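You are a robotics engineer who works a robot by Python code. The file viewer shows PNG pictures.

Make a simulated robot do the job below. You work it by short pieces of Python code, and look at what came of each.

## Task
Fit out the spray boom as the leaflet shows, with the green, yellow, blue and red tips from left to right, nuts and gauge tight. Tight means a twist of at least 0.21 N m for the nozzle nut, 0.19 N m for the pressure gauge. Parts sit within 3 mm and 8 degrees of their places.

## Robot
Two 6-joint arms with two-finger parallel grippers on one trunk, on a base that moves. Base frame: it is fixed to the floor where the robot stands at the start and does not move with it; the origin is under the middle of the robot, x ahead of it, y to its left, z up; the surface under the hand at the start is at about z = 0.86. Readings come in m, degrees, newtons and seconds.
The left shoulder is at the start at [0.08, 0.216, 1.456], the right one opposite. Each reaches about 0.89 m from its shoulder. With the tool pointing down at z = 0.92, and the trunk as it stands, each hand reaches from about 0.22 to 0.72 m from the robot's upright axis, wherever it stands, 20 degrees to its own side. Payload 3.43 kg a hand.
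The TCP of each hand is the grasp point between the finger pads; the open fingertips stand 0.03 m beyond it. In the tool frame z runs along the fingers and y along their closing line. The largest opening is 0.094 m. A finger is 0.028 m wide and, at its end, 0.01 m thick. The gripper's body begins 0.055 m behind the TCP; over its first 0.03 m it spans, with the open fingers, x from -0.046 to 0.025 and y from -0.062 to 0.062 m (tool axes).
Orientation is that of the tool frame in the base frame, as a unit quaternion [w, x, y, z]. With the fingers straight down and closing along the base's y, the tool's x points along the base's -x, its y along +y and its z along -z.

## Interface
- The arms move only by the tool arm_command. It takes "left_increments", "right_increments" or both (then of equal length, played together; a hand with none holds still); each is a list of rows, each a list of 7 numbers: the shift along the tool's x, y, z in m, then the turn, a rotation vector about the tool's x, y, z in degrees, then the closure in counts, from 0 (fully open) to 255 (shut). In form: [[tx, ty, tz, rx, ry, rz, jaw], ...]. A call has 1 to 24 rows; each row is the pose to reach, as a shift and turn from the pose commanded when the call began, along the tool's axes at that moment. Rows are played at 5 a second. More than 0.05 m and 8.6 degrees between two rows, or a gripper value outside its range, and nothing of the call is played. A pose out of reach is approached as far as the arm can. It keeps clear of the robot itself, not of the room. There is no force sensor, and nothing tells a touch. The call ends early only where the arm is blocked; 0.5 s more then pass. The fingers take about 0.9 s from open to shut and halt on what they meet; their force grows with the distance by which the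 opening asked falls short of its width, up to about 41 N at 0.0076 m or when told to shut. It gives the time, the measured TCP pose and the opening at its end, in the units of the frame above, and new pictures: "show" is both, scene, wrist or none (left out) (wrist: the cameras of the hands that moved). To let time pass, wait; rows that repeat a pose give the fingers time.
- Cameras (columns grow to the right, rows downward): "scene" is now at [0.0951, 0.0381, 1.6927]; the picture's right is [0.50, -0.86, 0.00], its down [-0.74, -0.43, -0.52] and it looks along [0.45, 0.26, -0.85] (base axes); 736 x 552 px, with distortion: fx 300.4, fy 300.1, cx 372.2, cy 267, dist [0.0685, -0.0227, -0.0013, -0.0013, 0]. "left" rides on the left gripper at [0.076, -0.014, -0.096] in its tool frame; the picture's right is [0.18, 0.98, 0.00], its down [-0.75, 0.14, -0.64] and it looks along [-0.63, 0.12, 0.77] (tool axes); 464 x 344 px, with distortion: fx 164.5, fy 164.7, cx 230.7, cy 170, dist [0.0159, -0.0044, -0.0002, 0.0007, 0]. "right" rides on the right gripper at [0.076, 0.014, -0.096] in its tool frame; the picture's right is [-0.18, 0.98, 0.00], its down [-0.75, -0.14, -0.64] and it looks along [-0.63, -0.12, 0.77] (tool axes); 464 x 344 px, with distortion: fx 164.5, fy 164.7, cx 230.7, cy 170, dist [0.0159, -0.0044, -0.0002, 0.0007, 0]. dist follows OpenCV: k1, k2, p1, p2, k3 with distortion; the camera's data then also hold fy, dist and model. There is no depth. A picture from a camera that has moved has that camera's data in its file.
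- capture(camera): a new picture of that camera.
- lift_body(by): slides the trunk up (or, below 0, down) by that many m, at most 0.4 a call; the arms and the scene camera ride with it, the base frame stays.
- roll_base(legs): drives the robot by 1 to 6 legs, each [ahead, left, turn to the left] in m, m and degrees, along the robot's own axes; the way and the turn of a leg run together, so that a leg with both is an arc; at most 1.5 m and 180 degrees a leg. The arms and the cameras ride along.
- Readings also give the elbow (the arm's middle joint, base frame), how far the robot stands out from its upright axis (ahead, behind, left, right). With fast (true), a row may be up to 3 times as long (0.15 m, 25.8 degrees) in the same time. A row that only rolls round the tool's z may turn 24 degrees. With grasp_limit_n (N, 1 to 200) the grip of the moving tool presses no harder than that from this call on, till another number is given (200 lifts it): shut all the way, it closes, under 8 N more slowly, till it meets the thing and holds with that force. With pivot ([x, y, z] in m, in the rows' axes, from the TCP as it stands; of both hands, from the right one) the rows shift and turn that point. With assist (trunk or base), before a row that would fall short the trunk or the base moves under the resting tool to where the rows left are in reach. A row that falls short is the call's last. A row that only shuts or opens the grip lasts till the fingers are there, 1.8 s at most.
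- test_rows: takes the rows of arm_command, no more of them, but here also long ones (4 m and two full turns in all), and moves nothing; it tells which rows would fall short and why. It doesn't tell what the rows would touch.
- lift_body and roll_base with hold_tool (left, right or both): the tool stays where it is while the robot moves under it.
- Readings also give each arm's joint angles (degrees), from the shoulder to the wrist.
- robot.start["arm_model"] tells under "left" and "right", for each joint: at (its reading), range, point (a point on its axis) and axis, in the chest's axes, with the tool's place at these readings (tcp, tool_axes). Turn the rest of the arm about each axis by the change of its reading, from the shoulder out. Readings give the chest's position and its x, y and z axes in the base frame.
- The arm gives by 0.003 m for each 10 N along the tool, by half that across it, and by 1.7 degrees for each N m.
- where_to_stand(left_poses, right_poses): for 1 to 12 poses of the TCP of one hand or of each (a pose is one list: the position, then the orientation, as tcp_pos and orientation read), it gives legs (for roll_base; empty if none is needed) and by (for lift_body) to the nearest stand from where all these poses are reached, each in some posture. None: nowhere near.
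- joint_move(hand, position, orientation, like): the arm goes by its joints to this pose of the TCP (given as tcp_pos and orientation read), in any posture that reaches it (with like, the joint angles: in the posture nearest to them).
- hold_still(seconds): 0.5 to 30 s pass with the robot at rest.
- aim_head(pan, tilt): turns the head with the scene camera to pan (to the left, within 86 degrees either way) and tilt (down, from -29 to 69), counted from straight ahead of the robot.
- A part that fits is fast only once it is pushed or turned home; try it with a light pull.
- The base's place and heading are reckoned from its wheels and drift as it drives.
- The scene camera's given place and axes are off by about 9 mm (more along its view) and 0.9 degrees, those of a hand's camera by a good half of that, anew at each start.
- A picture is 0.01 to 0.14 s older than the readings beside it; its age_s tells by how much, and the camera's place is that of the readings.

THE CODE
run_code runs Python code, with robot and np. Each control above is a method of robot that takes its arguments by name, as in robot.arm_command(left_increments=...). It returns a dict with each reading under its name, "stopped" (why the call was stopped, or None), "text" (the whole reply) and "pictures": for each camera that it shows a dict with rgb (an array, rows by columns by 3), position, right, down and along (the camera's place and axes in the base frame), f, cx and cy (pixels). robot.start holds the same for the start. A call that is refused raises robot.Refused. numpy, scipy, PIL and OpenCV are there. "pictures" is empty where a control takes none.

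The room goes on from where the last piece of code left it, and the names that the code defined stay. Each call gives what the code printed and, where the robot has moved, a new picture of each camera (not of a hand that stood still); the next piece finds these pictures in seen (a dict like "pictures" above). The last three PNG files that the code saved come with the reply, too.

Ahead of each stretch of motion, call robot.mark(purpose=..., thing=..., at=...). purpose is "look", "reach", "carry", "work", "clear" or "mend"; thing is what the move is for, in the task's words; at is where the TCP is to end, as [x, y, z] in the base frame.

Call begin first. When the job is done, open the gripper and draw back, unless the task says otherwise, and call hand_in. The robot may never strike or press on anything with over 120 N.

Request:
begin()

```text
The code runs in /workdir/runs/start0.
t: 0.0
left_tcp_pos: [0.2699, 0.6944, 0.9995]
left_orientation: [0.0, -0.002, 1.0, 0.0]
left_finger_gap: 0.0938
left_joint angles: [68.4, 27.2, 0.0, 79.1, 0.0, -106.3, -68.4]
left_elbow: [0.1532, 0.3995, 1.1508]
right_tcp_pos: [0.5681, -0.0199, 0.9989]
right_orientation: [0.0, 0.001, 1.0, 0.0]
right_finger_gap: 0.0941
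right_joint angles: [-21.9, 29.2, 0.0, 75.9, 0.0, -105.1, 21.9]
right_elbow: [0.273, -0.1363, 1.1576]
trunk travel left (down, up): [-0.788, 0.052]
robot x, y, heading: [0.0022, -0.001, 0.4]
stands out: [0.617, 0.332, 0.756, 0.306]
chest position: [0.0009, 0.0005, 1.456]
chest axes: [[1.0, 0.0, -0.0002], [0.0, 1.0, -0.0002], [0.0002, 0.0002, 1.0]]
head pan, tilt: [30.3, 58.6]
at 0 s; pictures: scene, right, left
```

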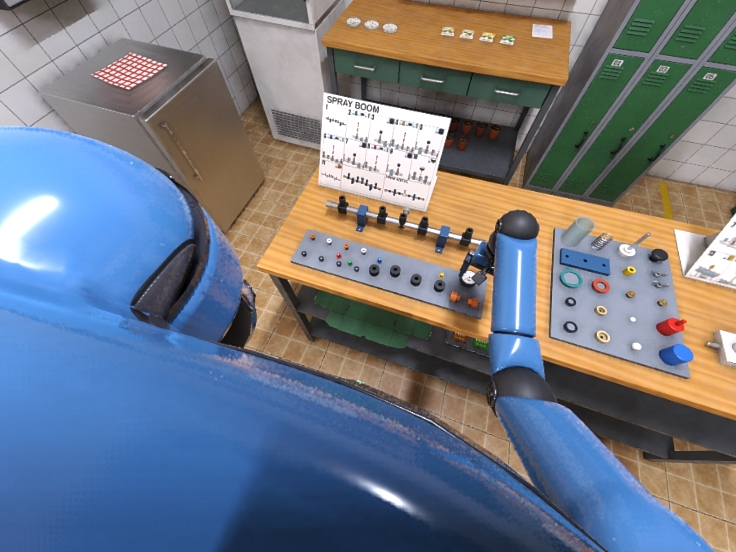

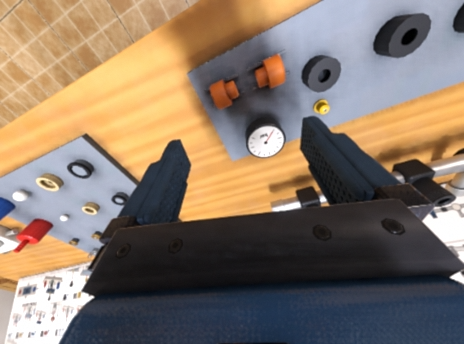

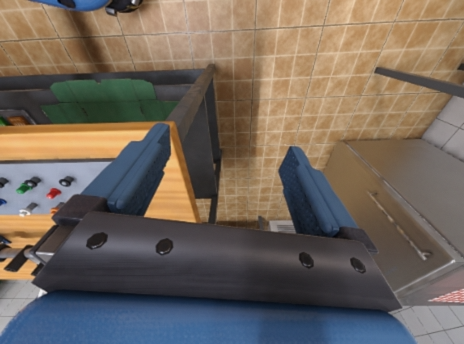

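```python
from PIL import Image
import cv2, json
print(robot.start.keys())
print(robot.start['text'] if 'text' in robot.start else '')
P=robot.start['pictures']
for k,v in P.items():
    print(k,{a:b for a,b in v.items() if a!='rgb'}, v['rgb'].shape)
print(json.dumps(robot.start['arm_model'],default=lambda x:np.round(x,4).tolist()))
def crop(rgb,box,s,name):
    x0,y0,x1,y1=box
    im=cv2.resize(rgb[y0:y1,x0:x1],None,fx=s,fy=s,interpolation=cv2.INTER_CUBIC)
    Image.fromarray(im).save(name)
crop(P['scene']['rgb'],(310,85,460,215),7,'a.png')
crop(P['scene']['rgb'],(280,190,510,330),6,'b.png')
```

```text
dict_keys(['stopped', 'text', 't', 'left_tcp_pos', 'left_orientation', 'left_finger_gap', 'left_joint angles', 'left_elbow', 'right_tcp_pos', 'right_orientation', 'right_finger_gap', 'right_joint angles', 'right_elbow', 'trunk travel left (down, up)', 'robot x, y, heading', 'stands out', 'chest position', 'chest axes', 'head pan, tilt', 'pictures', 'arm_model'])
t: 0.0
left_tcp_pos: [0.2699, 0.6944, 0.9995]
left_orientation: [0.0, -0.002, 1.0, 0.0]
left_finger_gap: 0.0938
left_joint angles: [68.4, 27.2, 0.0, 79.1, 0.0, -106.3, -68.4]
left_elbow: [0.1532, 0.3995, 1.1508]
right_tcp_pos: [0.5681, -0.0199, 0.9989]
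right_orientation: [0.0, 0.001, 1.0, 0.0]
right_finger_gap: 0.0941
right_joint angles: [-21.9, 29.2, 0.0, 75.9, 0.0, -105.1, 21.9]
right_elbow: [0.273, -0.1363, 1.1576]
trunk travel left (down, up): [-0.788, 0.052]
robot x, y, heading: [0.0022, -0.001, 0.4]
stands out: [0.617, 0.332, 0.756, 0.306]
chest position: [0.0009, 0.0005, 1.456]
chest axes: [[1.0, 0.0, -0.0002], [0.0, 1.0, -0.0002], [0.0002, 0.0002, 1.0]]
head pan, tilt: [30.3, 58.6]
scene {'position': array([0.0951, 0.0381, 1.6927]), 'right': array([ 0.5045, -0.8634,  0.    ]), 'down': array([-0.7369, -0.4306, -0.5212]), 'along': array([ 0.45  ,  0.2629, -0.8535]), 'f': 300.4, 'cx': 372.2, 'cy': 267.0, 'fy': 300.1, 'dist': array([ 0.0685, -0.0227, -0.0013, -0.0013,  0.    ]), 'model': 'radial', 'age_s': 0.04} (552, 736, 3)
right {'position': array([ 0.4916, -0.006 ,  1.0954]), 'right': array([1.834e-01, 9.830e-01, 2.000e-04]), 'down': array([ 0.7539, -0.1409,  0.6417]), 'along': array([ 0.6308, -0.1175, -0.7669]), 'f': 164.5, 'cx': 230.7, 'cy': 170.0, 'fy': 164.7, 'dist': array([ 0.0159, -0.0044, -0.0002,  0.0007,  0.    ]), 'model': 'radial', 'age_s': 0.026} (344, 464, 3)
left {'position': array([0.1943, 0.6782, 1.0965]), 'right': array([-1.852e-01,  9.827e-01, -1.000e-04]), 'down': array([0.7536, 0.1421, 0.6419]), 'along': array([ 0.6308,  0.1188, -0.7668]), 'f': 164.5, 'cx': 230.7, 'cy': 170.0, 'fy': 164.7, 'dist': array([ 0.0159, -0.0044, -0.0002,  0.0007,  0.    ]), 'model': 'radial', 'age_s': 0.019} (344, 464, 3)
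{"left": {"at": [68.39, 27.23, 0.0, 79.11, 0.0, -106.33, -68.39], "range": [[-107.0, 107.0], [-66.0, 124.0], [0.0, 0.0], [2.0, 147.0], [-164.0, 164.0], [-115.0, 115.0], [-172.0, 172.0]], "point": [[0.0797, 0.2154, 0.1021], [0.0797, 0.2154, 0.0003], [0.098, 0.2617, -0.0964], [0.153, 0.4002, -0.305], [0.1927, 0.5006, -0.312], [0.269, 0.6932, -0.2512], [0.269, 0.6932, -0.3212]], "axis": [[-0.0002, -0.0002, 1.0], [0.9297, -0.3683, 0.0001], [0.0, 0.0, 0.0], [0.9297, -0.3683, 0.0001], [-0.3534, -0.8922, -0.2814], [0.9297, -0.3683, 0.0001], [-0.0002, -0.0001, 1.0]], "slides": [false, false, false, false, false, false, false], "tcp": [0.269, 0.6932, -0.4562], "tool_axes": [[-1.0, 0.0, -0.0002], [0.0, 1.0, 0.0001], [0.0002, 0.0001, -1.0]]}, "right": {"at": [-21.89, 29.16, 0.0, 75.93, 0.0, -105.09, 21.89], "range": [[-107.0, 107.0], [-66.0, 124.0], [0.0, 0.0], [2.0, 147.0], [-164.0, 164.0], [-115.0, 115.0], [-172.0, 172.0]], "point": [[0.0797, -0.2159, 0.1021], [0.0797, -0.2158, 0.0002], [0.1289, -0.1961, -0.0947], [0.2736, -0.1379, -0.2982], [0.3736, -0.0977, -0.3075], [0.5671, -0.02, -0.2512], [0.5671, -0.02, -0.3212]], "axis": [[0.0002, 0.0002, -1.0], [0.3728, -0.9279, -0.0001], [0.0, 0.0, 0.0], [0.3728, -0.9279, -0.0001], [0.8958, 0.3599, 0.2606], [0.3728, -0.9279, 0.0], [0.0002, 0.0001, -1.0]], "slides": [false, false, false, false, false, false, false], "tcp": [0.5671, -0.02, -0.4562], "tool_axes": [[-1.0, 0.0, -0.0002], [0.0, 1.0, 0.0001], [0.0002, 0.0001, -1.0]]}}
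at 0 s; pictures: a.png, b.png
```

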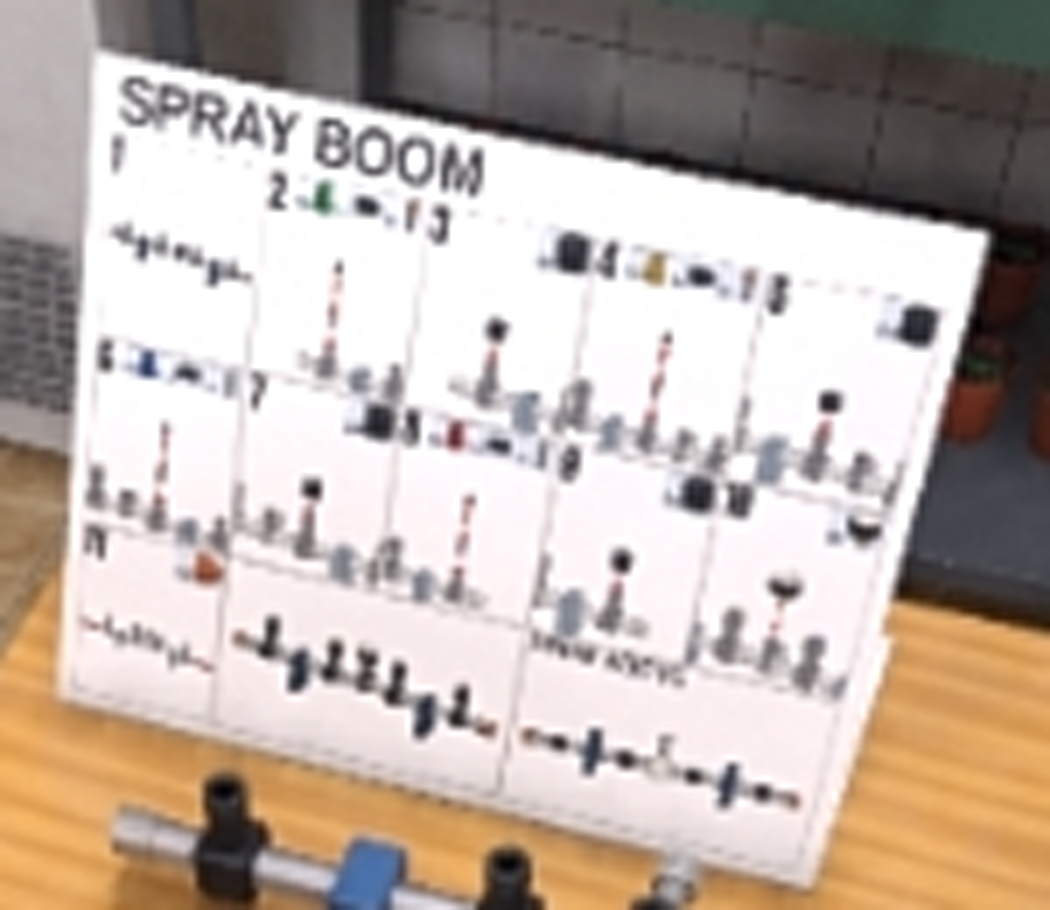

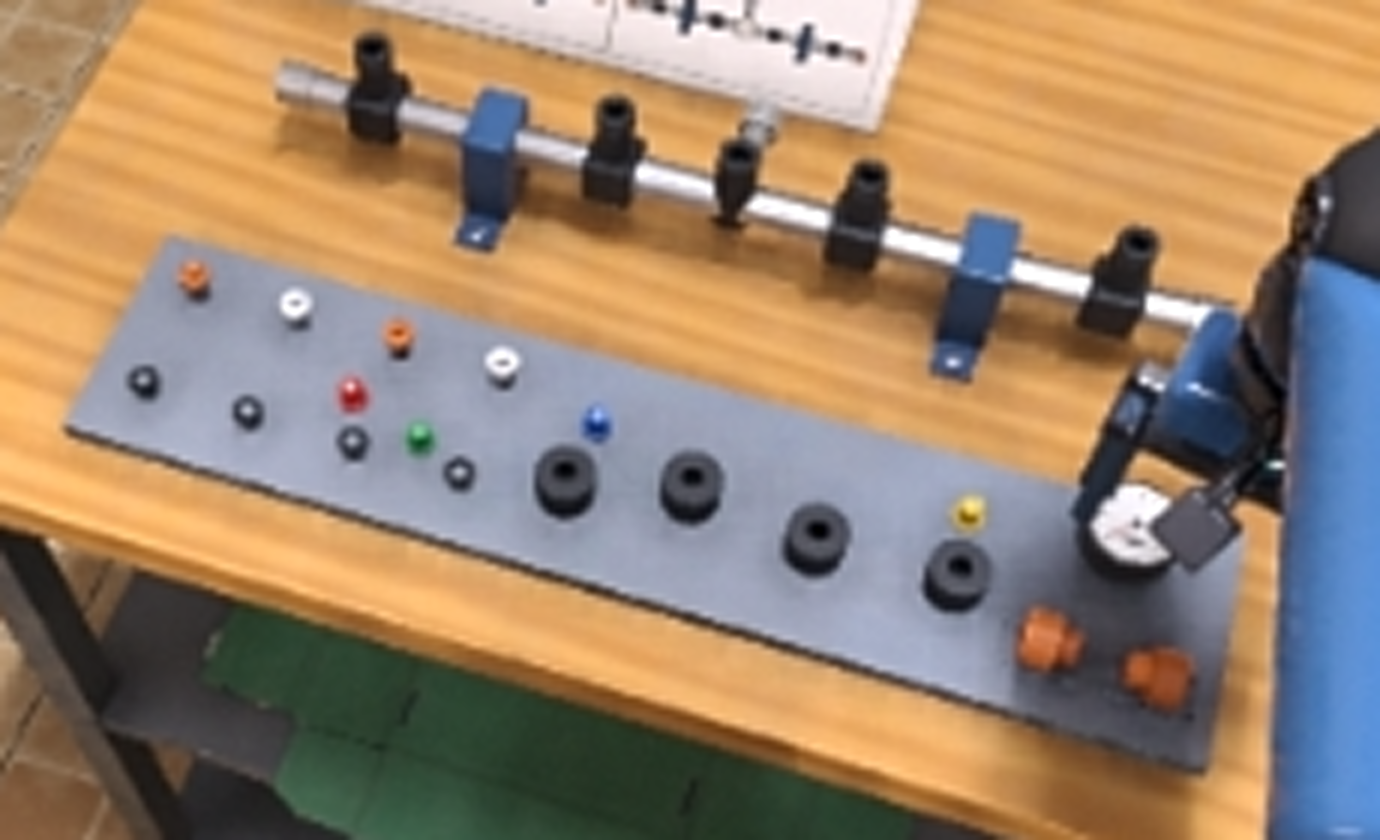

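```python
from scipy.spatial.transform import Rotation as Rot
def Kd(p): return np.array([[p['f'],0,p['cx']],[0,p.get('fy',p['f']),p['cy']],[0,0,1.]]), np.array(p['dist'],float)
def camR(p):
    R=np.array([p['right'],p['down'],p['along']],float).T
    u,s,vt=np.linalg.svd(R); return u@vt
def ray(p,uv):
    K,d=Kd(p)
    n=cv2.undistortPointsIter(np.array([[uv]],float),K,d,None,None,(3,50,1e-9))[0,0]
    v=camR(p)@np.array([n[0],n[1],1]); return np.array(p['position'],float),v/np.linalg.norm(v)
def onz(p,uv,z):
    o,v=ray(p,uv); return o+v*(z-o[2])/v[2]
def proj(p,X):
    K,d=Kd(p); X=np.atleast_2d(np.array(X,float))
    Xc=(X-np.array(p['position']))@camR(p)
    return cv2.projectPoints(Xc,np.zeros(3),np.zeros(3),K,d)[0][:,0]
def tri(obs):
    A=np.zeros((3,3));b=np.zeros(3)
    for p,uv in obs:
        o,v=ray(p,uv);M=np.eye(3)-np.outer(v,v);A+=M;b+=M@o
    X=np.linalg.solve(A,b)
    return X,[np.round(proj(p,X)[0]-uv,1) for p,uv in obs]
np.set_printoptions(precision=4,suppress=True,linewidth=150)
S0=P['scene'];R0=P['right'];L0=P['left']
def b2(x,y): return (280+(x+.5)/6-.5,190+(y+.5)/6-.5)
for n,xy,z in [('or1',(195,275),.88),('wh1',(295,303),.88),('or2',(398,333),.88),('wh2',(503,363),.88),('s1',(144,381),.87),('s2',(247,411),.87),('s3',(352,441),.87),('s4',(459,472),.87),('red',(352,393),.87),('green',(420,437),.87),('blue',(597,422),.87),('yellow',(968,512),.87),('n1',(566,470),.885),('n2',(692,476),.885),('n3',(818,530),.885),('n4',(959,566),.885),('gauge',(1135,525),.9),('p1',(1045,638),.88),('p2',(1165,678),.88),('matFL',(66,428),.865),('matBL',(170,238),.865),('matFR',(1203,768),.865),('foot1',(477,236),.865),('foot2',(953,362),.865),('b1',(373,43),.96),('b2',(616,108),.96),('g',(738,152),.96),('b3',(871,172),.96),('b4',(1139,240),.96),('endL',(280,80),.92)]:
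    print(n,onz(S0,b2(*xy),z))
for uv in [(318,184),(425,212)]: print('leaf',onz(S0,uv,.86))
print(tri([(S0,b2(968,512)),(R0,(321.5,107))]))
print(tri([(S0,b2(959,566)),(R0,(324,75))]))
print(tri([(S0,b2(818,530)),(R0,(409,37))]))
print(tri([(S0,b2(1135,525)),(R0,(266,141))]))
crop(R0['rgb'],(180,0,464,230),5,'a.png')
crop(L0['rgb'],(0,140,120,290),7,'b.png')
```

```text
or1 [0.5291 0.5264 0.88  ]
wh1 [0.5414 0.4671 0.88  ]
or2 [0.5532 0.4066 0.88  ]
wh2 [0.5653 0.3462 0.88  ]
s1 [0.4614 0.5133 0.87  ]
s2 [0.4737 0.4535 0.87  ]
s3 [0.4863 0.3937 0.87  ]
s4 [0.4988 0.3337 0.87  ]
red [0.5122 0.4109 0.87  ]
green [0.507  0.3635 0.87  ]
blue [0.5635 0.2858 0.87  ]
yellow [0.6128 0.0899 0.87  ]
n1 [0.5208 0.2806 0.885 ]
n2 [0.5508 0.2218 0.885 ]
n3 [0.5548 0.1508 0.885 ]
n4 [0.5719 0.0802 0.885 ]
gauge [0.629  0.0131 0.9   ]
p1 [0.5589 0.0274 0.88  ]
p2 [ 0.5681 -0.031   0.88  ]
matFL [0.4177 0.5337 0.865 ]
matBL [0.5516 0.5637 0.865 ]
matFR [ 0.5407 -0.0646  0.865 ]
foot1 [0.6431 0.4113 0.865 ]
foot2 [0.7005 0.1361 0.865 ]
b1 [0.6662 0.4886 0.96  ]
b2 [0.6927 0.3495 0.96  ]
g [0.6983 0.2784 0.96  ]
b3 [0.7211 0.2115 0.96  ]
b4 [0.7481 0.074  0.96  ]
endL [0.6461 0.5432 0.92  ]
leaf [0.7535 0.6655 0.86  ]
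leaf [0.8337 0.247  0.86  ]
(array([0.5796, 0.0846, 0.911 ]), [array([-0.2,  2.2]), array([2.8, 5.3])])
(array([0.5412, 0.0746, 0.9277]), [array([0.3, 2. ]), array([4.2, 4.8])])
(array([0.5283, 0.1427, 0.9198]), [array([0. , 2.2]), array([4. , 6.6])])
(array([0.5769, 0.0135, 0.9669]), [array([-0.3,  2.2]), array([2.8, 6.1])])
at 0 s; pictures: a.png, b.png
```

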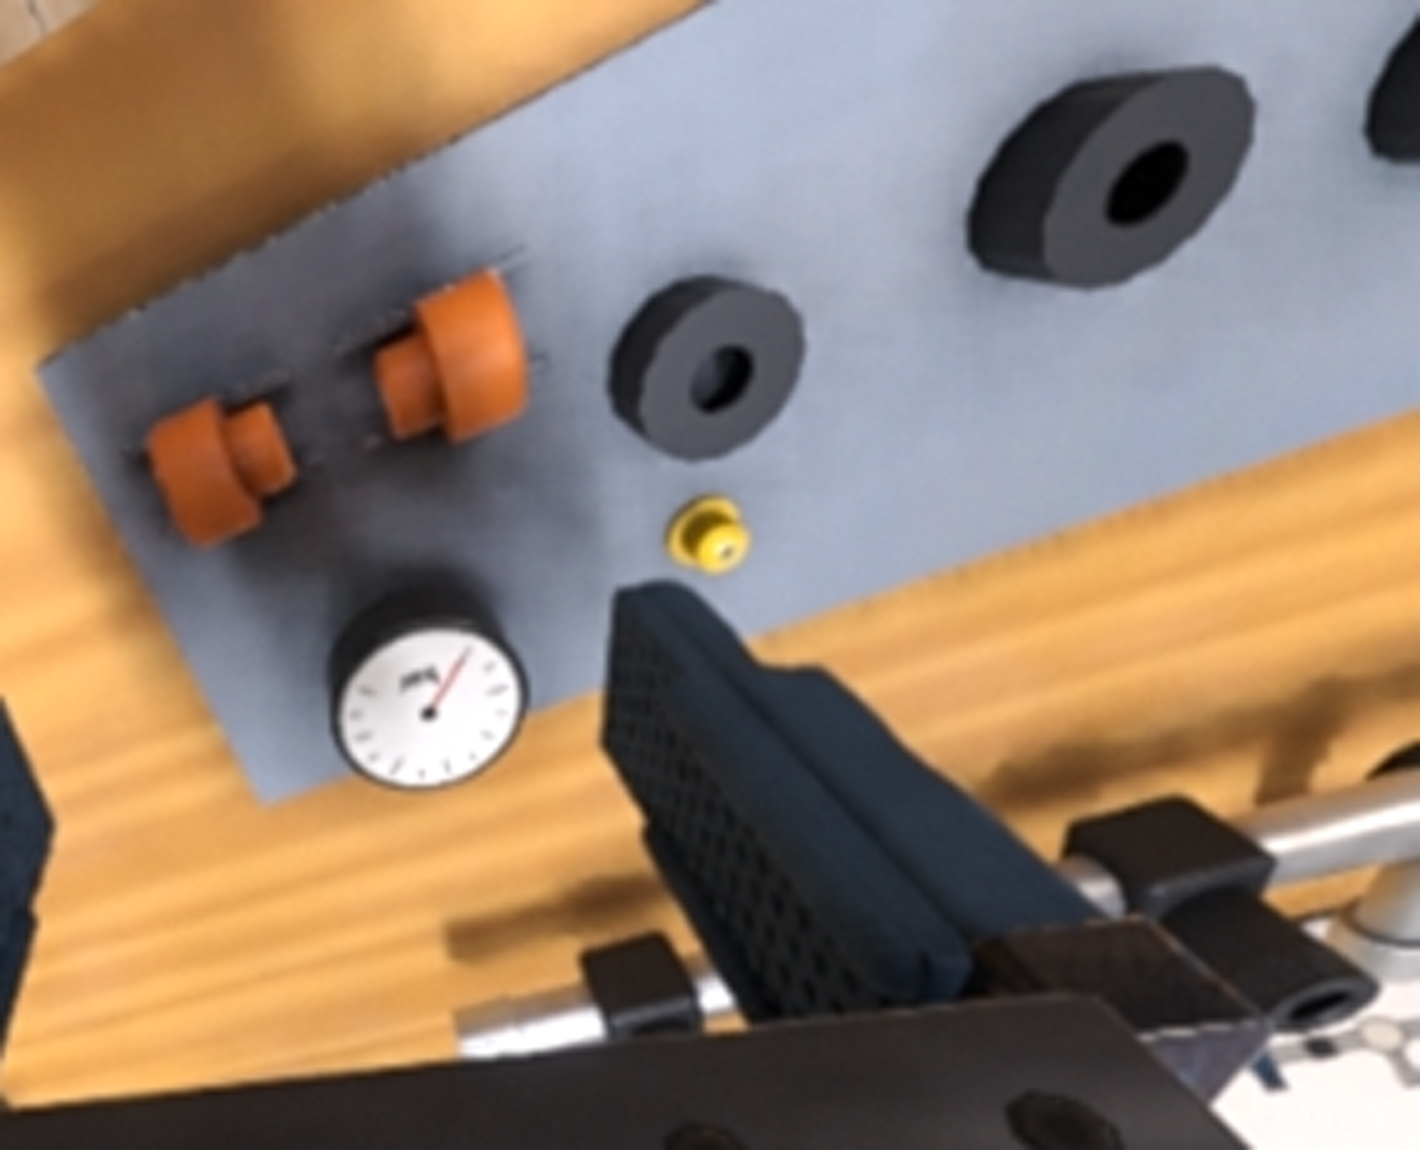

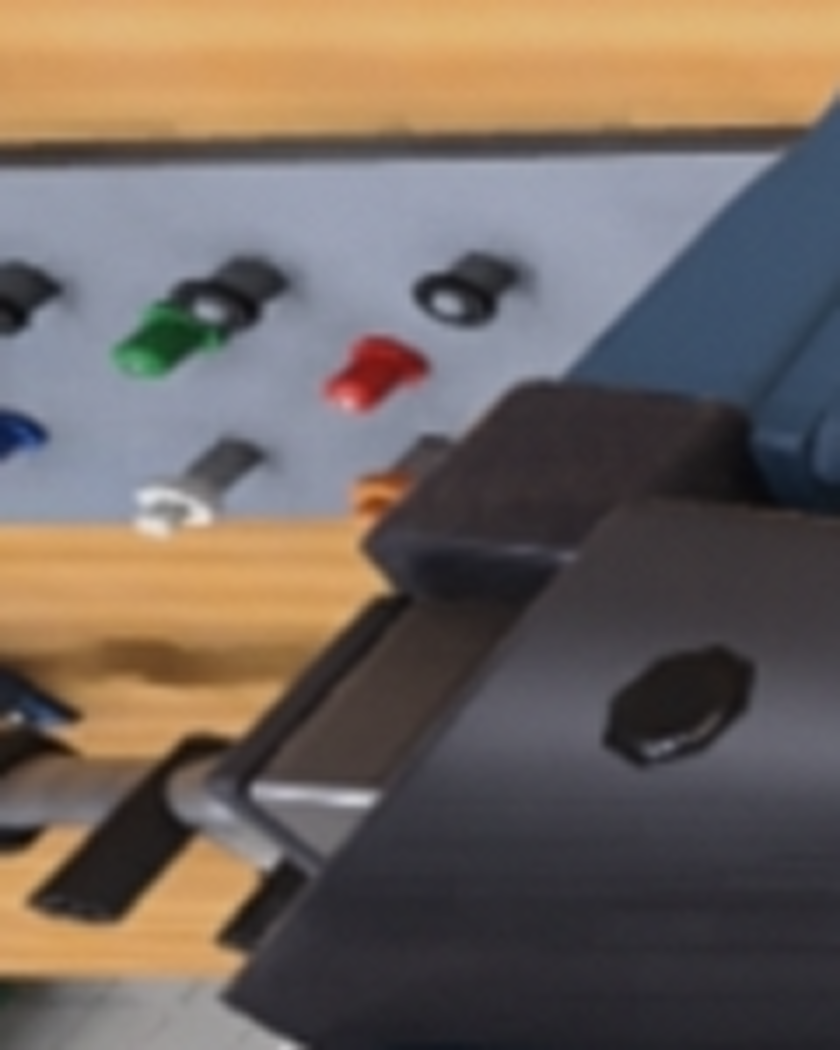

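```python
AM=robot.start['arm_model']
def fk(hand,q):
    m=AM[hand];T=np.eye(4)
    for i in range(7):
        ax=np.array(m['axis'][i],float)
        if np.linalg.norm(ax)<.5: continue
        R=Rot.from_rotvec(ax/np.linalg.norm(ax)*np.radians(q[i]-m['at'][i])).as_matrix();p=np.array(m['point'][i])
        A=np.eye(4);A[:3,:3]=R;A[:3,3]=p-R@p;T=T@A
    return T[:3,:3]@np.array(m['tcp'])+T[:3,3], T[:3,:3]@np.array(m['tool_axes']).T
# planar reach with tool down
tab={}
for j2 in np.arange(-66,124,.5):
    for j4 in np.arange(2,147,.5):
        if j2+j4>114 or j2+j4<20: continue
        a=np.radians(j2-29.16);b=np.radians(j2+j4-29.16-75.93)
        u=np.array([np.hypot(.2736-.0797,-.1379+.2158),-.2984]);f=np.array([np.hypot(.5671-.2736,-.02+.1379),.047])
        r2=lambda t:np.array([[np.cos(t),-np.sin(t)],[np.sin(t),np.cos(t)]])
        w=r2(a)@u+r2(b)@f
        tab.setdefault(round((w[1]-.205+1.456)/.02)*.02,[]).append(w[0])
for z in sorted(tab):
    if .84<z<1.25: print(round(z,2),round(min(tab[z]),3),round(max(tab[z]),3))
th=np.radians(11.6);U=np.array([np.cos(th),np.sin(th),0]);V=np.array([-np.sin(th),np.cos(th),0])
for uv in [(259,267),(400,313),(490,343),(700,409)]:
    X=onz(S0,uv,.86);print(X,X@U,X@V)
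print(robot.where_to_stand(right_poses=[[0.6461,0.58,0.94,0,0,1,0],[0.76,-0.02,0.94,0,0,1,0],[0.4614,0.5133,0.9,0,0,1,0],[0.568,-0.03,0.9,0,0,1,0],[0.666,0.4886,1.04,0,0,1,0],[0.748,0.074,1.04,0,0,1,0],[0.52,0.28,1.0,0,0,1,0]])['text'])
```

```text
0.86 -0.083 0.568
0.88 -0.066 0.581
0.9 -0.051 0.593
0.92 -0.038 0.604
0.94 -0.028 0.614
0.96 -0.019 0.623
0.98 -0.012 0.632
1.0 0.071 0.64
1.02 0.123 0.647
1.04 0.486 0.654
1.06 0.519 0.66
1.08 0.543 0.665
1.1 0.564 0.669
1.12 0.584 0.673
1.14 0.599 0.676
1.16 0.614 0.679
1.18 0.625 0.681
1.2 0.635 0.683
1.22 0.644 0.684
1.24 0.651 0.684
[0.3504 0.6086 0.86  ] 0.4656500680388713 0.5257174140907793
[0.4376 0.1427 0.86  ] 0.4573132335161461 0.05175663298512589
[ 0.4852 -0.114   0.86  ] 0.4523756933694694 -0.20928565857020448
[ 0.586 -0.599  0.86 ] 0.4535326210692705 -0.7046138396369844
legs: None
by: None
at 0 s; pictures: scene
```

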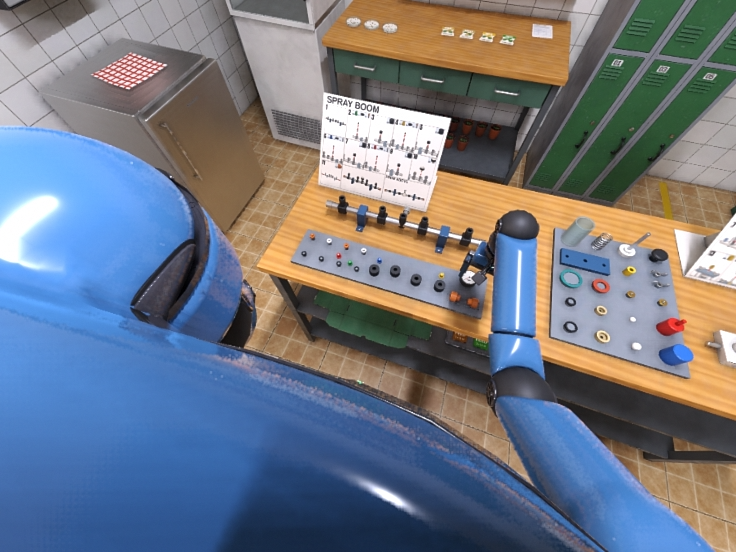

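```python
def uv(X): return np.array([X@U,X@V,X[2]])
for n,p,px,z in [('base?',L0,(135,8),.1),('base?',L0,(90,11),.25),('base?',L0,(50,5),.25),('bar',L0,(376,70),0),('bar',L0,(460,88),0),('bar',L0,(460,88),.5),('fridge',S0,(265,181),0),('fridge',L0,(343,141),0),('fridge',L0,(420,139),0),('leg',S0,(312,341),0),('leg',L0,(212,66),0),('corner',L0,(174,123),.86),('edge',L0,(0,126),.86)]:
    X=onz(p,px,z);print(n,X,uv(X))
crop(L0['rgb'],(0,0,464,200),3,'a.png')
crop(S0['rgb'],(240,240,520,440),4,'b.png')
```

```text
base? [0.1983 0.2591 0.1   ] [0.2464 0.214  0.1   ]
base? [0.2371 0.1579 0.25  ] [0.264 0.107 0.25 ]
base? [0.2467 0.0203 0.25  ] [ 0.2458 -0.0297  0.25  ]
bar [0.2118 1.5252 0.    ] [0.5142 1.4514 0.    ]
bar [0.2025 2.0939 0.    ] [0.6194 2.0104 0.    ]
bar [0.1987 1.4483 0.5   ] [0.4859 1.3788 0.5   ]
fridge [1.2467 1.6864 0.    ] [1.5604 1.4012 0.    ]
fridge [0.6606 1.6255 0.    ] [0.974  1.4595 0.    ]
fridge [0.5427 2.1708 0.    ] [0.9681 2.0173 0.    ]
leg [0.3866 0.606  0.    ] [0.5005 0.5158 0.    ]
leg [0.3619 0.6016 0.    ] [0.4755 0.5165 0.    ]
corner [0.3139 0.6135 0.86  ] [0.4308 0.5379 0.86  ]
edge [0.3684 0.3544 0.86  ] [0.4322 0.2731 0.86  ]
at 0 s; pictures: a.png, b.png
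```

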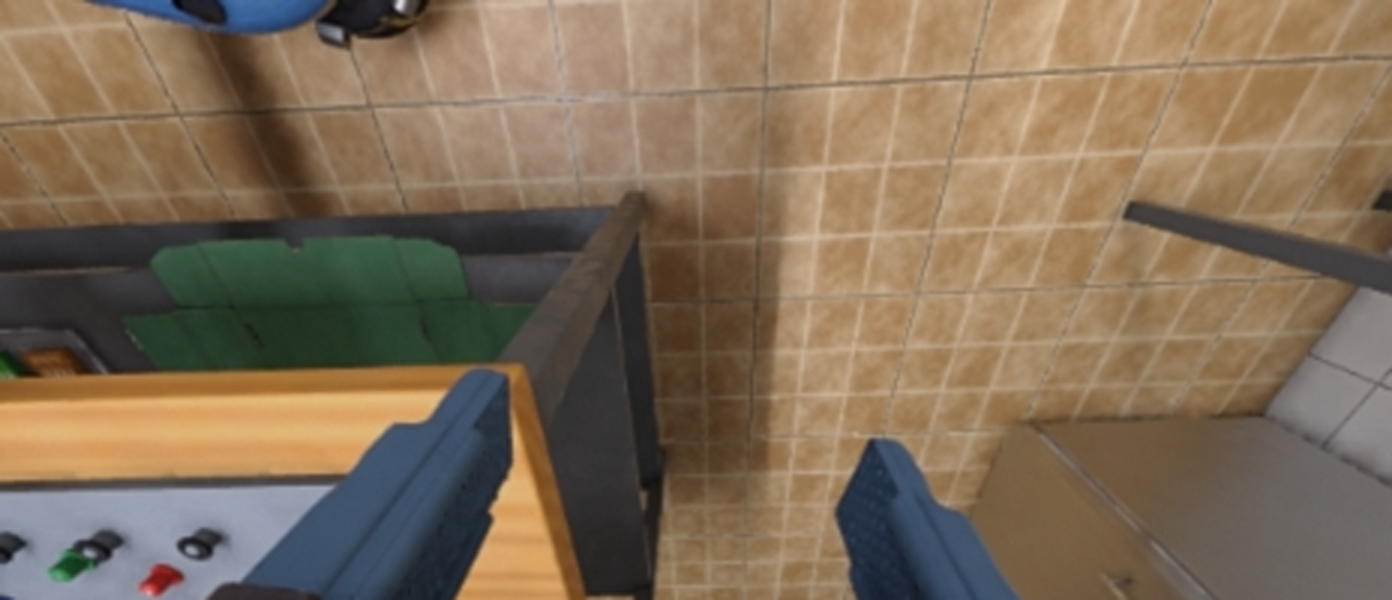

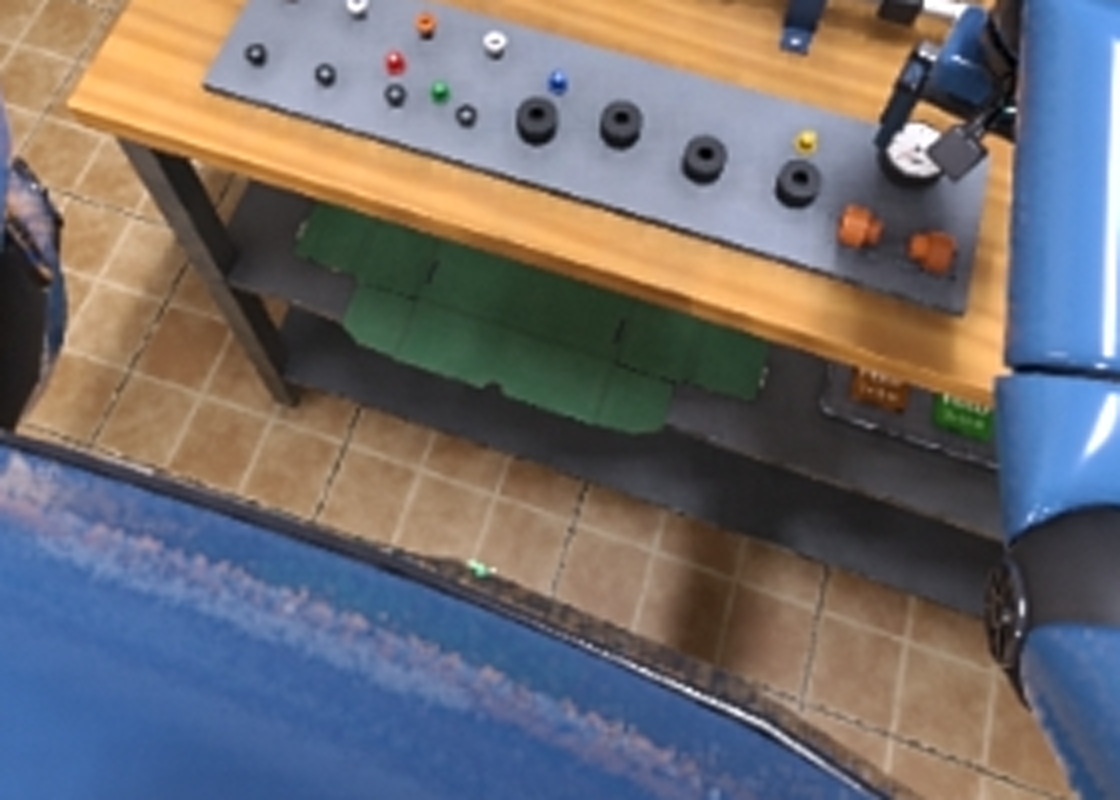

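```python
def a2(x,y): return (310+(x+.5)/7-.5,85+(y+.5)/7-.5)
bl,br,tl,tr=a2(58,697),a2(812,888),a2(96,50),a2(990,234)
A,B=onz(S0,bl,.86),onz(S0,br,.86);print(uv(A),uv(B),np.linalg.norm(A-B))
for z in (1.05,1.1,1.13,1.16,1.2):
    A,B=onz(S0,tl,z),onz(S0,tr,z);print(z,uv(A),uv(B),np.linalg.norm(A-B))
print(tri([(S0,b2(871,172)),(R0,(445,201))]))
print(tri([(S0,b2(420,437)),(L0,(21,190))]),tri([(S0,b2(247,411)),(L0,(65,182.5))]),tri([(S0,b2(503,363)),(L0,(24,213))]))
```

```text
[0.871  0.5006 0.86  ] [0.8697 0.073  0.86  ] 0.4275733642601552
1.05 [1.1454 0.5653 1.05  ] [1.14   0.0783 1.05  ] 0.48705978946316475
1.1 [1.0641 0.5228 1.1   ] [1.0591 0.0736 1.1   ] 0.4491680989805785
1.13 [1.0154 0.4972 1.13  ] [1.0106 0.0708 1.13  ] 0.4264330846910267
1.16 [0.9666 0.4717 1.16  ] [0.9621 0.068  1.16  ] 0.40369807040147504
1.2 [0.9016 0.4376 1.2   ] [0.8974 0.0643 1.2   ] 0.37338471801540585
(array([0.6975, 0.2106, 0.9732]), [array([-2.4,  2.4]), array([-2.7,  8.1])])
(array([0.487 , 0.3499, 0.8936]), [array([-0.2,  2.5]), array([1.5, 4.1])]) (array([0.4532, 0.4357, 0.894 ]), [array([-0.3,  2.9]), array([1.7, 5.1])]) (array([0.5441, 0.3329, 0.9041]), [array([-0. ,  2.2]), array([1.2, 3.3])])
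at 0 s; pictures: none, as the robot has not moved
```

```python
import pickle
def W(u,v,z): return U*u+V*v+np.array([0,0,z])
Rdown=np.array([[-1,0,0],[0,1,0],[0,0,-1.]])
def ori(yaw=0,pitch=0,roll=0,h=11.6):
    # yaw about vertical from heading h, pitch: fingers swing forward, roll: about the tool's z
    return Rot.from_euler('z',yaw+h,degrees=True).as_matrix()@Rot.from_euler('y',-pitch,degrees=True).as_matrix()@Rdown@Rot.from_euler('z',roll,degrees=True).as_matrix()
def q2R(q): return Rot.from_quat([q[1],q[2],q[3],q[0]]).as_matrix()
def R2q(R):
    q=Rot.from_matrix(R).as_quat();return [q[3],q[0],q[1],q[2]]
class St: pass
st=St();st.r=robot.start;st.jaw=0.
def meas(): return np.array(st.r['right_tcp_pos'],float),q2R(st.r['right_orientation'])
def sync(): st.p,st.R=meas()
sync()
def cnt(g): return float(np.clip(255*(1-g/0.094),0,255))
shots=[]
def keep(r,cam='right'):
    if cam in r['pictures']:
        p=dict(r['pictures'][cam]);p['tp'],p['tR']=meas();p['gap']=st.r['right_finger_gap'];shots.append(p);return len(shots)-1
def snap():
    r=robot.capture(camera='right');return keep(r)
def plan(wps,step=0.04,astep=7.5,ease=True,minrows=1):
    # wps: list of (pos,R,jaw[,step]) ; None keeps the last value
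    rows=[];p0,R0_,j0=st.p,st.R,st.jaw
    for k,w in enumerate(wps):
        p1=p0 if w[0] is None else np.array(w[0],float);R1=R0_ if w[1] is None else w[1];j1=j0 if w[2] is None else w[2]
        s=w[3] if len(w)>3 else step
        rv=Rot.from_matrix(R0_.T@R1).as_rotvec()
        n=max(minrows,int(np.ceil(np.linalg.norm(p1-p0)/s-1e-6)),int(np.ceil(np.degrees(np.linalg.norm(rv))/astep-1e-6)))
        for i in range(1,n+1):
            t=i/n;rows.append((p0+(p1-p0)*t,R0_@Rot.from_rotvec(rv*t).as_matrix(),j0+(j1-j0)*t))
        p0,R0_,j0=p1,R1,j1
    return rows
def inc(rows): return [[*map(float,st.R.T@(p-st.p)),*map(float,Rot.from_matrix(st.R.T@R).as_rotvec(degrees=True)),float(round(j))] for p,R,j in rows]
def report():
    p,R=meas()
    print('t',st.r['t'],'stop',st.r['stopped'],'uvz',uv(p),'err mm',np.round(uv(p-st.p)*1000,1),'rot',np.round(Rot.from_matrix(st.R.T@R).as_rotvec(degrees=True),2),'gap',st.r['right_finger_gap'],'q',st.r['right_joint angles'],'chest',st.r['chest position'][2])
def play(rows,show='wrist',**kw):
    for i in range(0,len(rows),24):
        ch=rows[i:i+24];last=i+24>=len(rows)
        a=dict(kw)
        if last and show: a['show']=show
        r=robot.arm_command(right_increments=inc(ch),**a);st.r=r
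        st.p,st.R,st.jaw=ch[-1]
        if r['stopped']: print(r['text']);break
    report();k=keep(r)
    if k is not None: print('shot',k)
    return r
def go(wps,show='wrist',step=0.04,astep=7.5,**kw): return play(plan(wps,step,astep),show,**kw)
def test(wps,**k): print(robot.test_rows(right_increments=inc(plan(wps,**k))[:24])['text'])
robot.mark(purpose='look',thing='leaflet',at=[0.60,-0.06,1.07])
go([([0.60,-0.06,1.07],ori(0,22,h=0),0)],show=None)
robot.mark(purpose='reach',thing='spray boom',at=W(0.73,0.288,1.07).tolist())
r=robot.roll_base(legs=[[0,0,11.6],[0.13,0.348,0]]);st.r=r;sync();print(r['text'])
S1=r['pictures']['scene']
```

```text
t 1.1 stop None uvz [ 0.5751 -0.1805  1.0717] err mm [-0.5 -1.1  1.7] rot [-0.02 -0.15 -0.11] gap 0.0941 q [-19.3, 23.0, 0.0, 96.8, -7.2, -98.8, 16.8] chest 1.4561
t: 4.4
left_tcp_pos: [0.1802, 1.1009, 1.0013]
left_orientation: [0.0, -0.1, 0.995, 0.001]
left_finger_gap: 0.0938
left_joint angles: [68.4, 27.2, 0.0, 79.1, 0.0, -106.3, -68.4]
left_elbow: [0.1256, 0.7928, 1.1509]
right_tcp_pos: [0.654, 0.4292, 1.0724]
right_orientation: [0.188, -0.099, 0.977, 0.021]
right_finger_gap: 0.0941
right_joint angles: [-19.3, 23.0, 0.0, 96.7, -7.2, -98.8, 16.9]
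right_elbow: [0.3297, 0.2643, 1.1356]
trunk travel left (down, up): [-0.788, 0.052]
robot x, y, heading: [0.053, 0.3693, 11.6]
stands out: [0.623, 0.388, 0.754, 0.375]
chest position: [0.055, 0.3683, 1.4578]
chest axes: [[0.9799, 0.1994, 0.0006], [-0.1994, 0.9799, 0.0022], [-0.0002, -0.0023, 1.0]]
head pan, tilt: [30.3, 58.6]
at 4 s; pictures: scene, right, left
```

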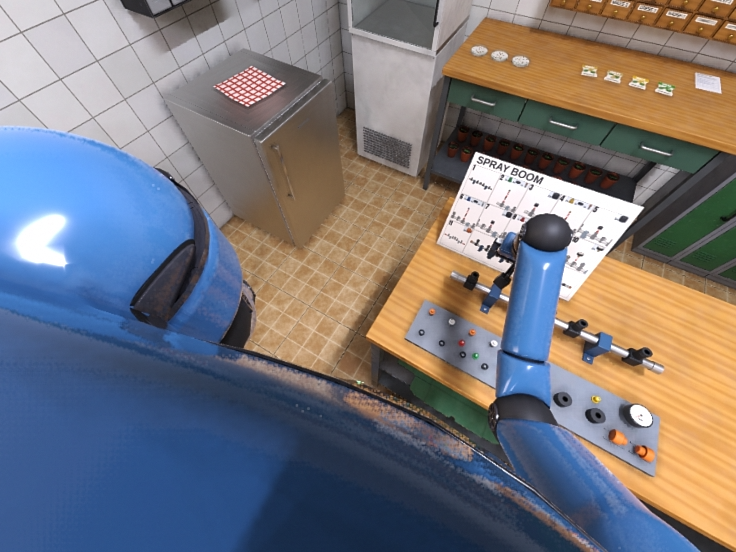

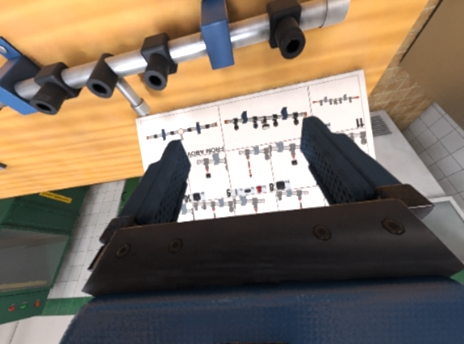

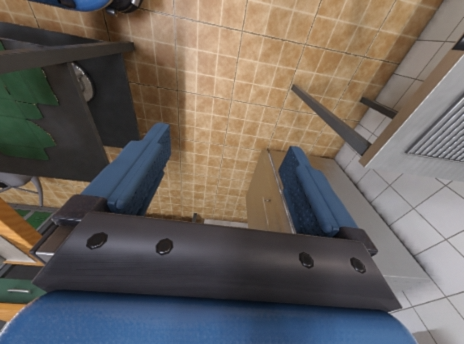

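```python
k=snap();print(k,{a:b for a,b in shots[k].items() if a!='rgb'})
robot.mark(purpose='look',thing='spray boom',at=meas()[0].tolist())
r=robot.aim_head(pan=-18,tilt=56);st.r=r;S2=r['pictures']['scene'];print(r['text'])
p=shots[0]
for px in [(136.5,118.5),(363,69.5)]: print(uv(onz(p,px,.86)))
crop(np.rot90(p['rgb'],2),(80,120,400,344),4,'a.png')
```

```text
0 {'position': array([0.5466, 0.4224, 1.1318]), 'right': array([-0.0289,  0.9972,  0.0688]), 'down': array([ 0.4783, -0.0466,  0.8769]), 'along': array([ 0.8778,  0.0584, -0.4756]), 'f': 164.5, 'cx': 230.7, 'cy': 170.0, 'fy': 164.7, 'dist': array([ 0.0159, -0.0044, -0.0002,  0.0007,  0.    ]), 'model': 'radial', 'age_s': 0.051, 'tp': array([0.654 , 0.4292, 1.0724]), 'tR': array([[-0.9097, -0.2013,  0.3632],
       [-0.1855,  0.9795,  0.0782],
       [-0.3715,  0.0038, -0.9284]]), 'gap': 0.0941}
t: 6.0
left_tcp_pos: [0.1803, 1.1045, 0.9985]
left_orientation: [0.0, -0.1, 0.995, 0.0]
left_finger_gap: 0.0938
left_joint angles: [68.4, 27.2, 0.0, 79.1, 0.0, -106.3, -68.4]
left_elbow: [0.1256, 0.7928, 1.1509]
right_tcp_pos: [0.6547, 0.4336, 1.0714]
right_orientation: [0.188, -0.099, 0.977, 0.02]
right_finger_gap: 0.0941
right_joint angles: [-19.3, 23.0, 0.0, 96.7, -7.2, -98.8, 16.9]
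right_elbow: [0.3275, 0.2663, 1.1334]
trunk travel left (down, up): [-0.788, 0.052]
robot x, y, heading: [0.0531, 0.3697, 11.6]
stands out: [0.624, 0.388, 0.756, 0.375]
chest position: [0.0539, 0.3708, 1.4562]
chest axes: [[0.9799, 0.1996, -0.0003], [-0.1996, 0.9799, -0.0003], [0.0002, 0.0003, 1.0]]
head pan, tilt: [-18.0, 55.9]
[0.838  0.0846 0.86  ]
[0.8299 0.5174 0.86  ]
at 6 s; pictures: scene, right, a.png
```

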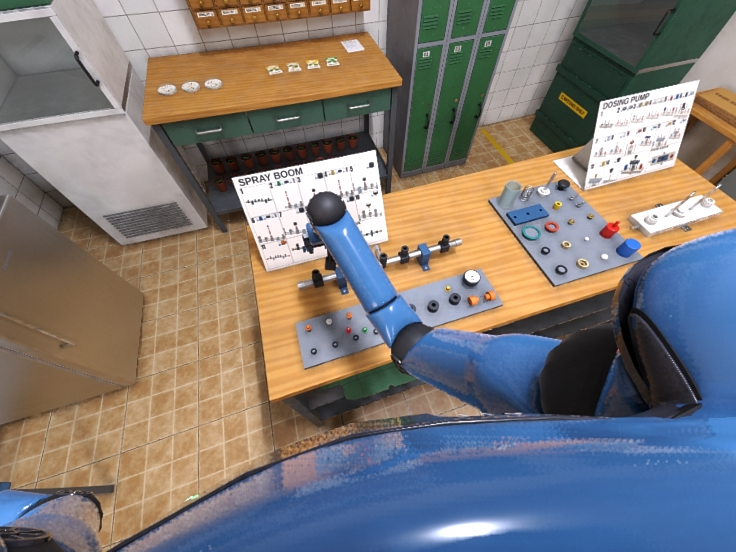

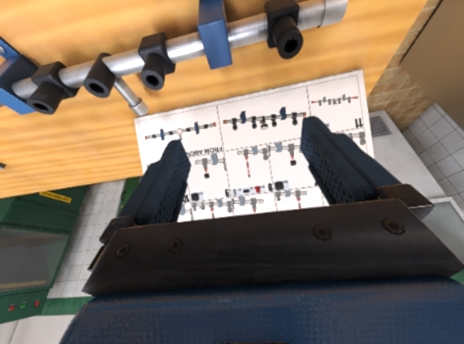

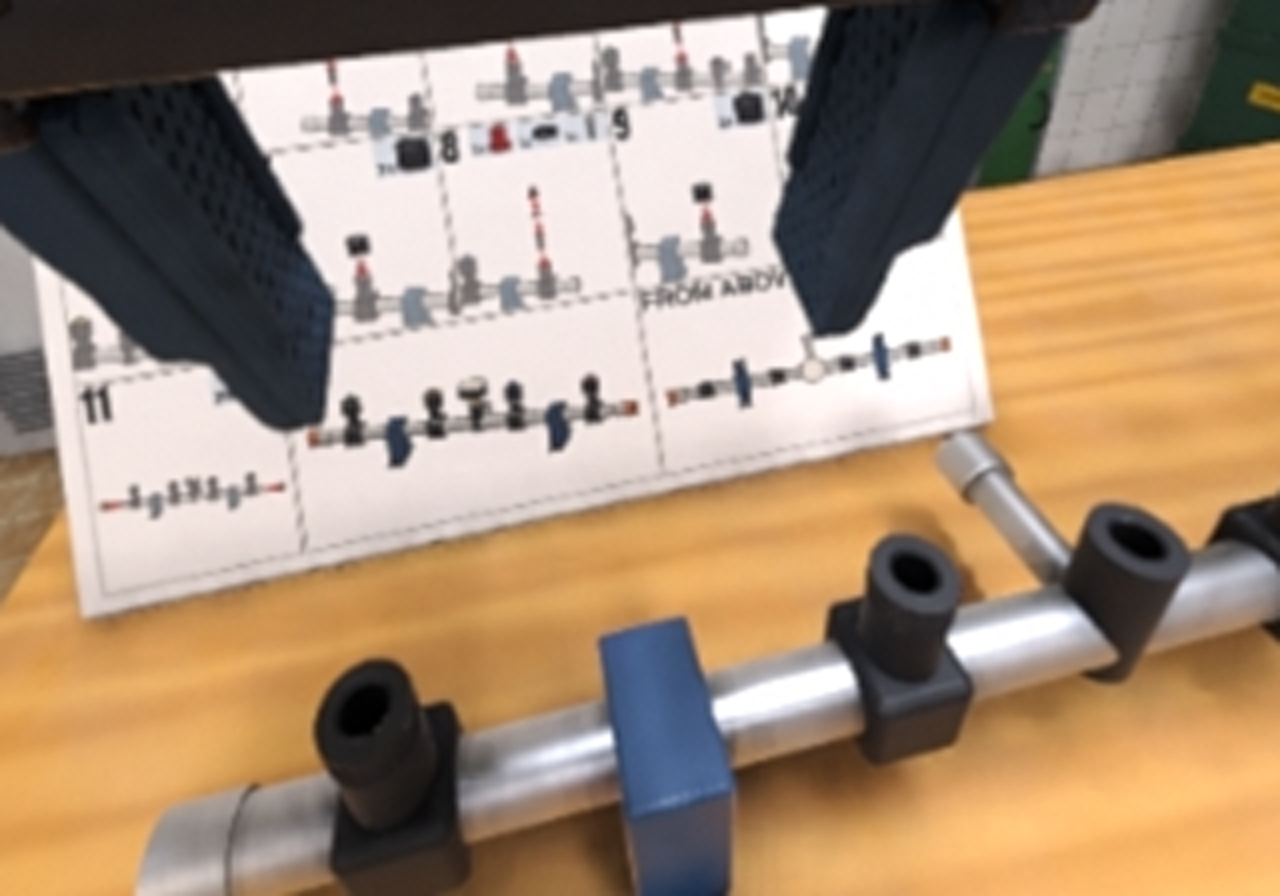

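```python
r=robot.capture(camera='right');st.r=r;print(r['text']);sync();shots.clear();k=keep(r)
CAMP=np.array([0.076,0.014,-0.096])
R=ori(0,52);tp=W(0.712,0.30,1.08)-R@CAMP
print(uv(tp),uv(tp+R[:,2]*.03))
test([(tp,R,0)])
robot.mark(purpose='look',thing='leaflet',at=tp.tolist())
go([(tp,R,cnt(0.03))],step=0.03,astep=6)
crop(np.rot90(shots[-1]['rgb'],2),(0,130,464,344),3.4,'a.png')
```

```text
taken
Traceback (most recent call last):
  File "code8", line 2, in <module>
    r=robot.capture(camera='right');st.r=r;print(r['text']);sync();shots.clear();k=keep(r)
                                                            ~~~~^^
  File "code6", line 14, in sync
    def sync(): st.p,st.R=meas()
                          ~~~~^^
  File "code6", line 13, in meas
    def meas(): return np.array(st.r['right_tcp_pos'],float),q2R(st.r['right_orientation'])
                                ~~~~^^^^^^^^^^^^^^^^^
KeyError: 'right_tcp_pos'
at 6 s; pictures: none, as the robot has not moved
```

```python
st.r={'right_tcp_pos':[0.6547,0.4336,1.0714],'right_orientation':[0.188,-0.099,0.977,0.02],'right_finger_gap':0.0941}
sync();shots.clear();k=snap()
CAMP=np.array([0.076,0.014,-0.096])
for p,tp_,q_ in [(shots[0],st.r['right_tcp_pos'],st.r['right_orientation']),(R0,robot.start['right_tcp_pos'],robot.start['right_orientation'])]:
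    print(q2R(q_).T@(p['position']-tp_));print((q2R(q_).T@camR(p)).T)
R=ori(0,52);tp=W(0.712,0.30,1.08)-R@CAMP
print(uv(tp),uv(tp+R[:,2]*.03))
test([(tp,R,0)])
robot.mark(purpose='look',thing='leaflet',at=tp.tolist())
go([(tp,R,cnt(0.03))],step=0.03,astep=6)
crop(np.rot90(shots[-1]['rgb'],2),(0,130,464,344),3.4,'a.png')
```

```text
[ 0.0772  0.0138 -0.095 ]
[[-0.1847  0.9828  0.0028]
 [-0.752  -0.1395 -0.6442]
 [-0.6327 -0.1211  0.7648]]
[ 0.0765  0.0137 -0.0965]
[[-0.1815  0.9834 -0.0002]
 [-0.7542 -0.1393 -0.6417]
 [-0.6311 -0.1163  0.767 ]]
[0.8344 0.286  1.0808] [0.8581 0.286  1.0623]
every row is in reach
t 7.7 stop None uvz [0.8358 0.2847 1.0817] err mm [ 1.4 -1.3  0.9] rot [ 0.12  0.17 -0.07] gap 0.0302 q [-17.7, 23.1, 0.0, 86.3, -16.2, -59.8, 19.4] chest 1.4562
shot 1
at 8 s; pictures: scene, right, a.png
```

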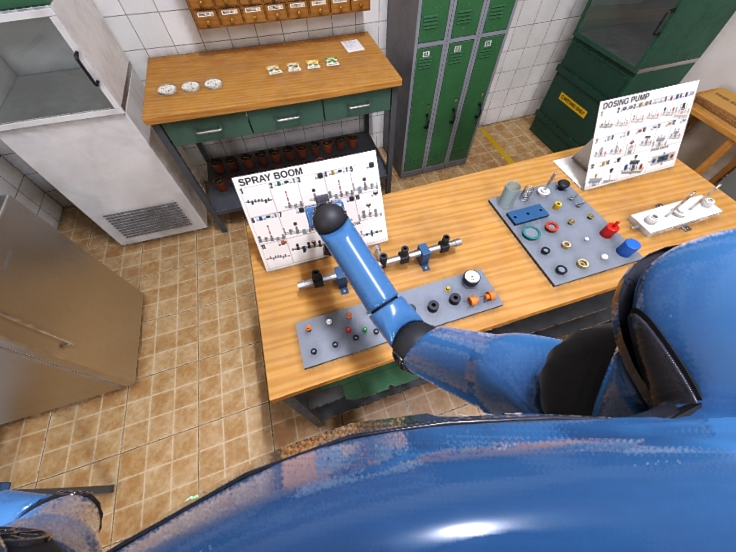

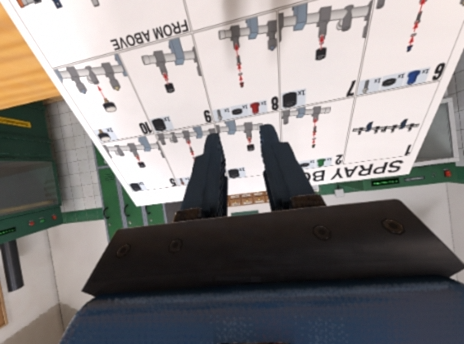

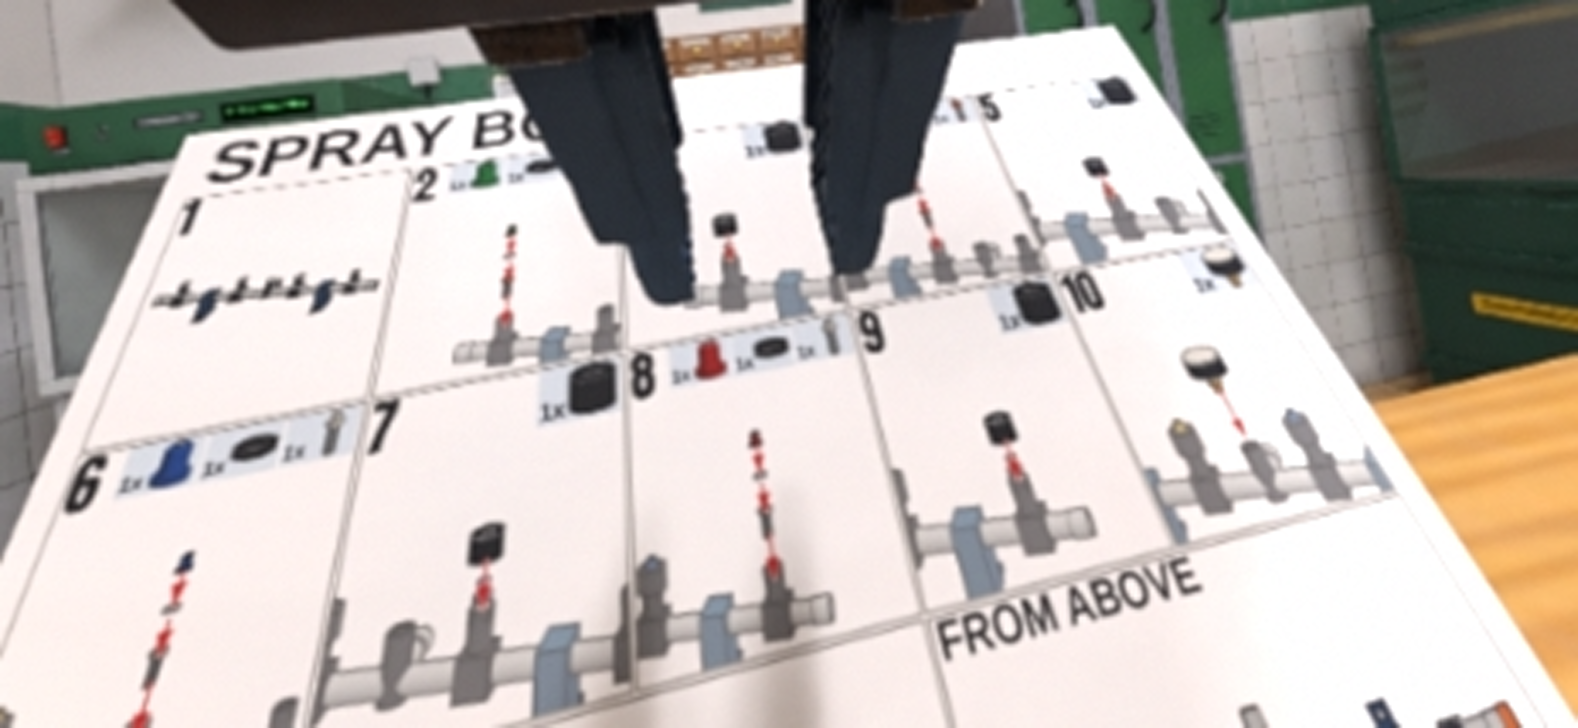

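```python
for i in range(3):
    p=robot.capture(camera='right')['pictures']['right'];print(p['position'],p['right'],p['along'],p['age_s'],np.abs(p['rgb'].astype(float)-shots[1]['rgb']).mean())
p=shots[1];print(p['position'],p['right'],p['along'],p['age_s'])
print(p['tR'].T@(p['position']-p['tp']));print((p['tR'].T@camR(p)).T)
# rectify the leaflet
def rectify(p,o,ex,ey,w,h,res):
    xs,ys=np.meshgrid(np.arange(int(w/res))*res,np.arange(int(h/res))*res)
    X=o+xs[...,None]*ex+ys[...,None]*ey
    m=proj(p,X.reshape(-1,3)).reshape(*xs.shape,2).astype(np.float32)
    return cv2.remap(p['rgb'],m[...,0],m[...,1],cv2.INTER_CUBIC)
up=U*np.sin(np.radians(27))+np.array([0,0,np.cos(np.radians(27))])
o=W(0.835,0.53,0.86)+up*0.32
Image.fromarray(rectify(shots[1],o,-V,-up,0.46,0.30,0.0003)).save('a.png')
crop(S2['rgb'],(228,145,392,275),8,'b.png')
```

```text
[0.6373 0.4357 1.0787] [-0.0843  0.9861  0.1431] [0.9963 0.0815 0.0258] 0.027 15.092918838545843
[0.6373 0.4357 1.0787] [-0.0843  0.9861  0.1431] [0.9963 0.0815 0.0258] 0.027 4.486267040898156
[0.6373 0.4357 1.0787] [-0.0843  0.9861  0.1431] [0.9963 0.0815 0.0258] 0.027 5.812662890938252
[0.6373 0.4357 1.0787] [-0.0843  0.9861  0.1431] [0.9963 0.0815 0.0258] 0.027
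[ 0.0789  0.0139 -0.0956]
[[-0.1851  0.9827  0.0005]
 [-0.7513 -0.1412 -0.6446]
 [-0.6334 -0.1197  0.7645]]
at 8 s; pictures: a.png, b.png
```

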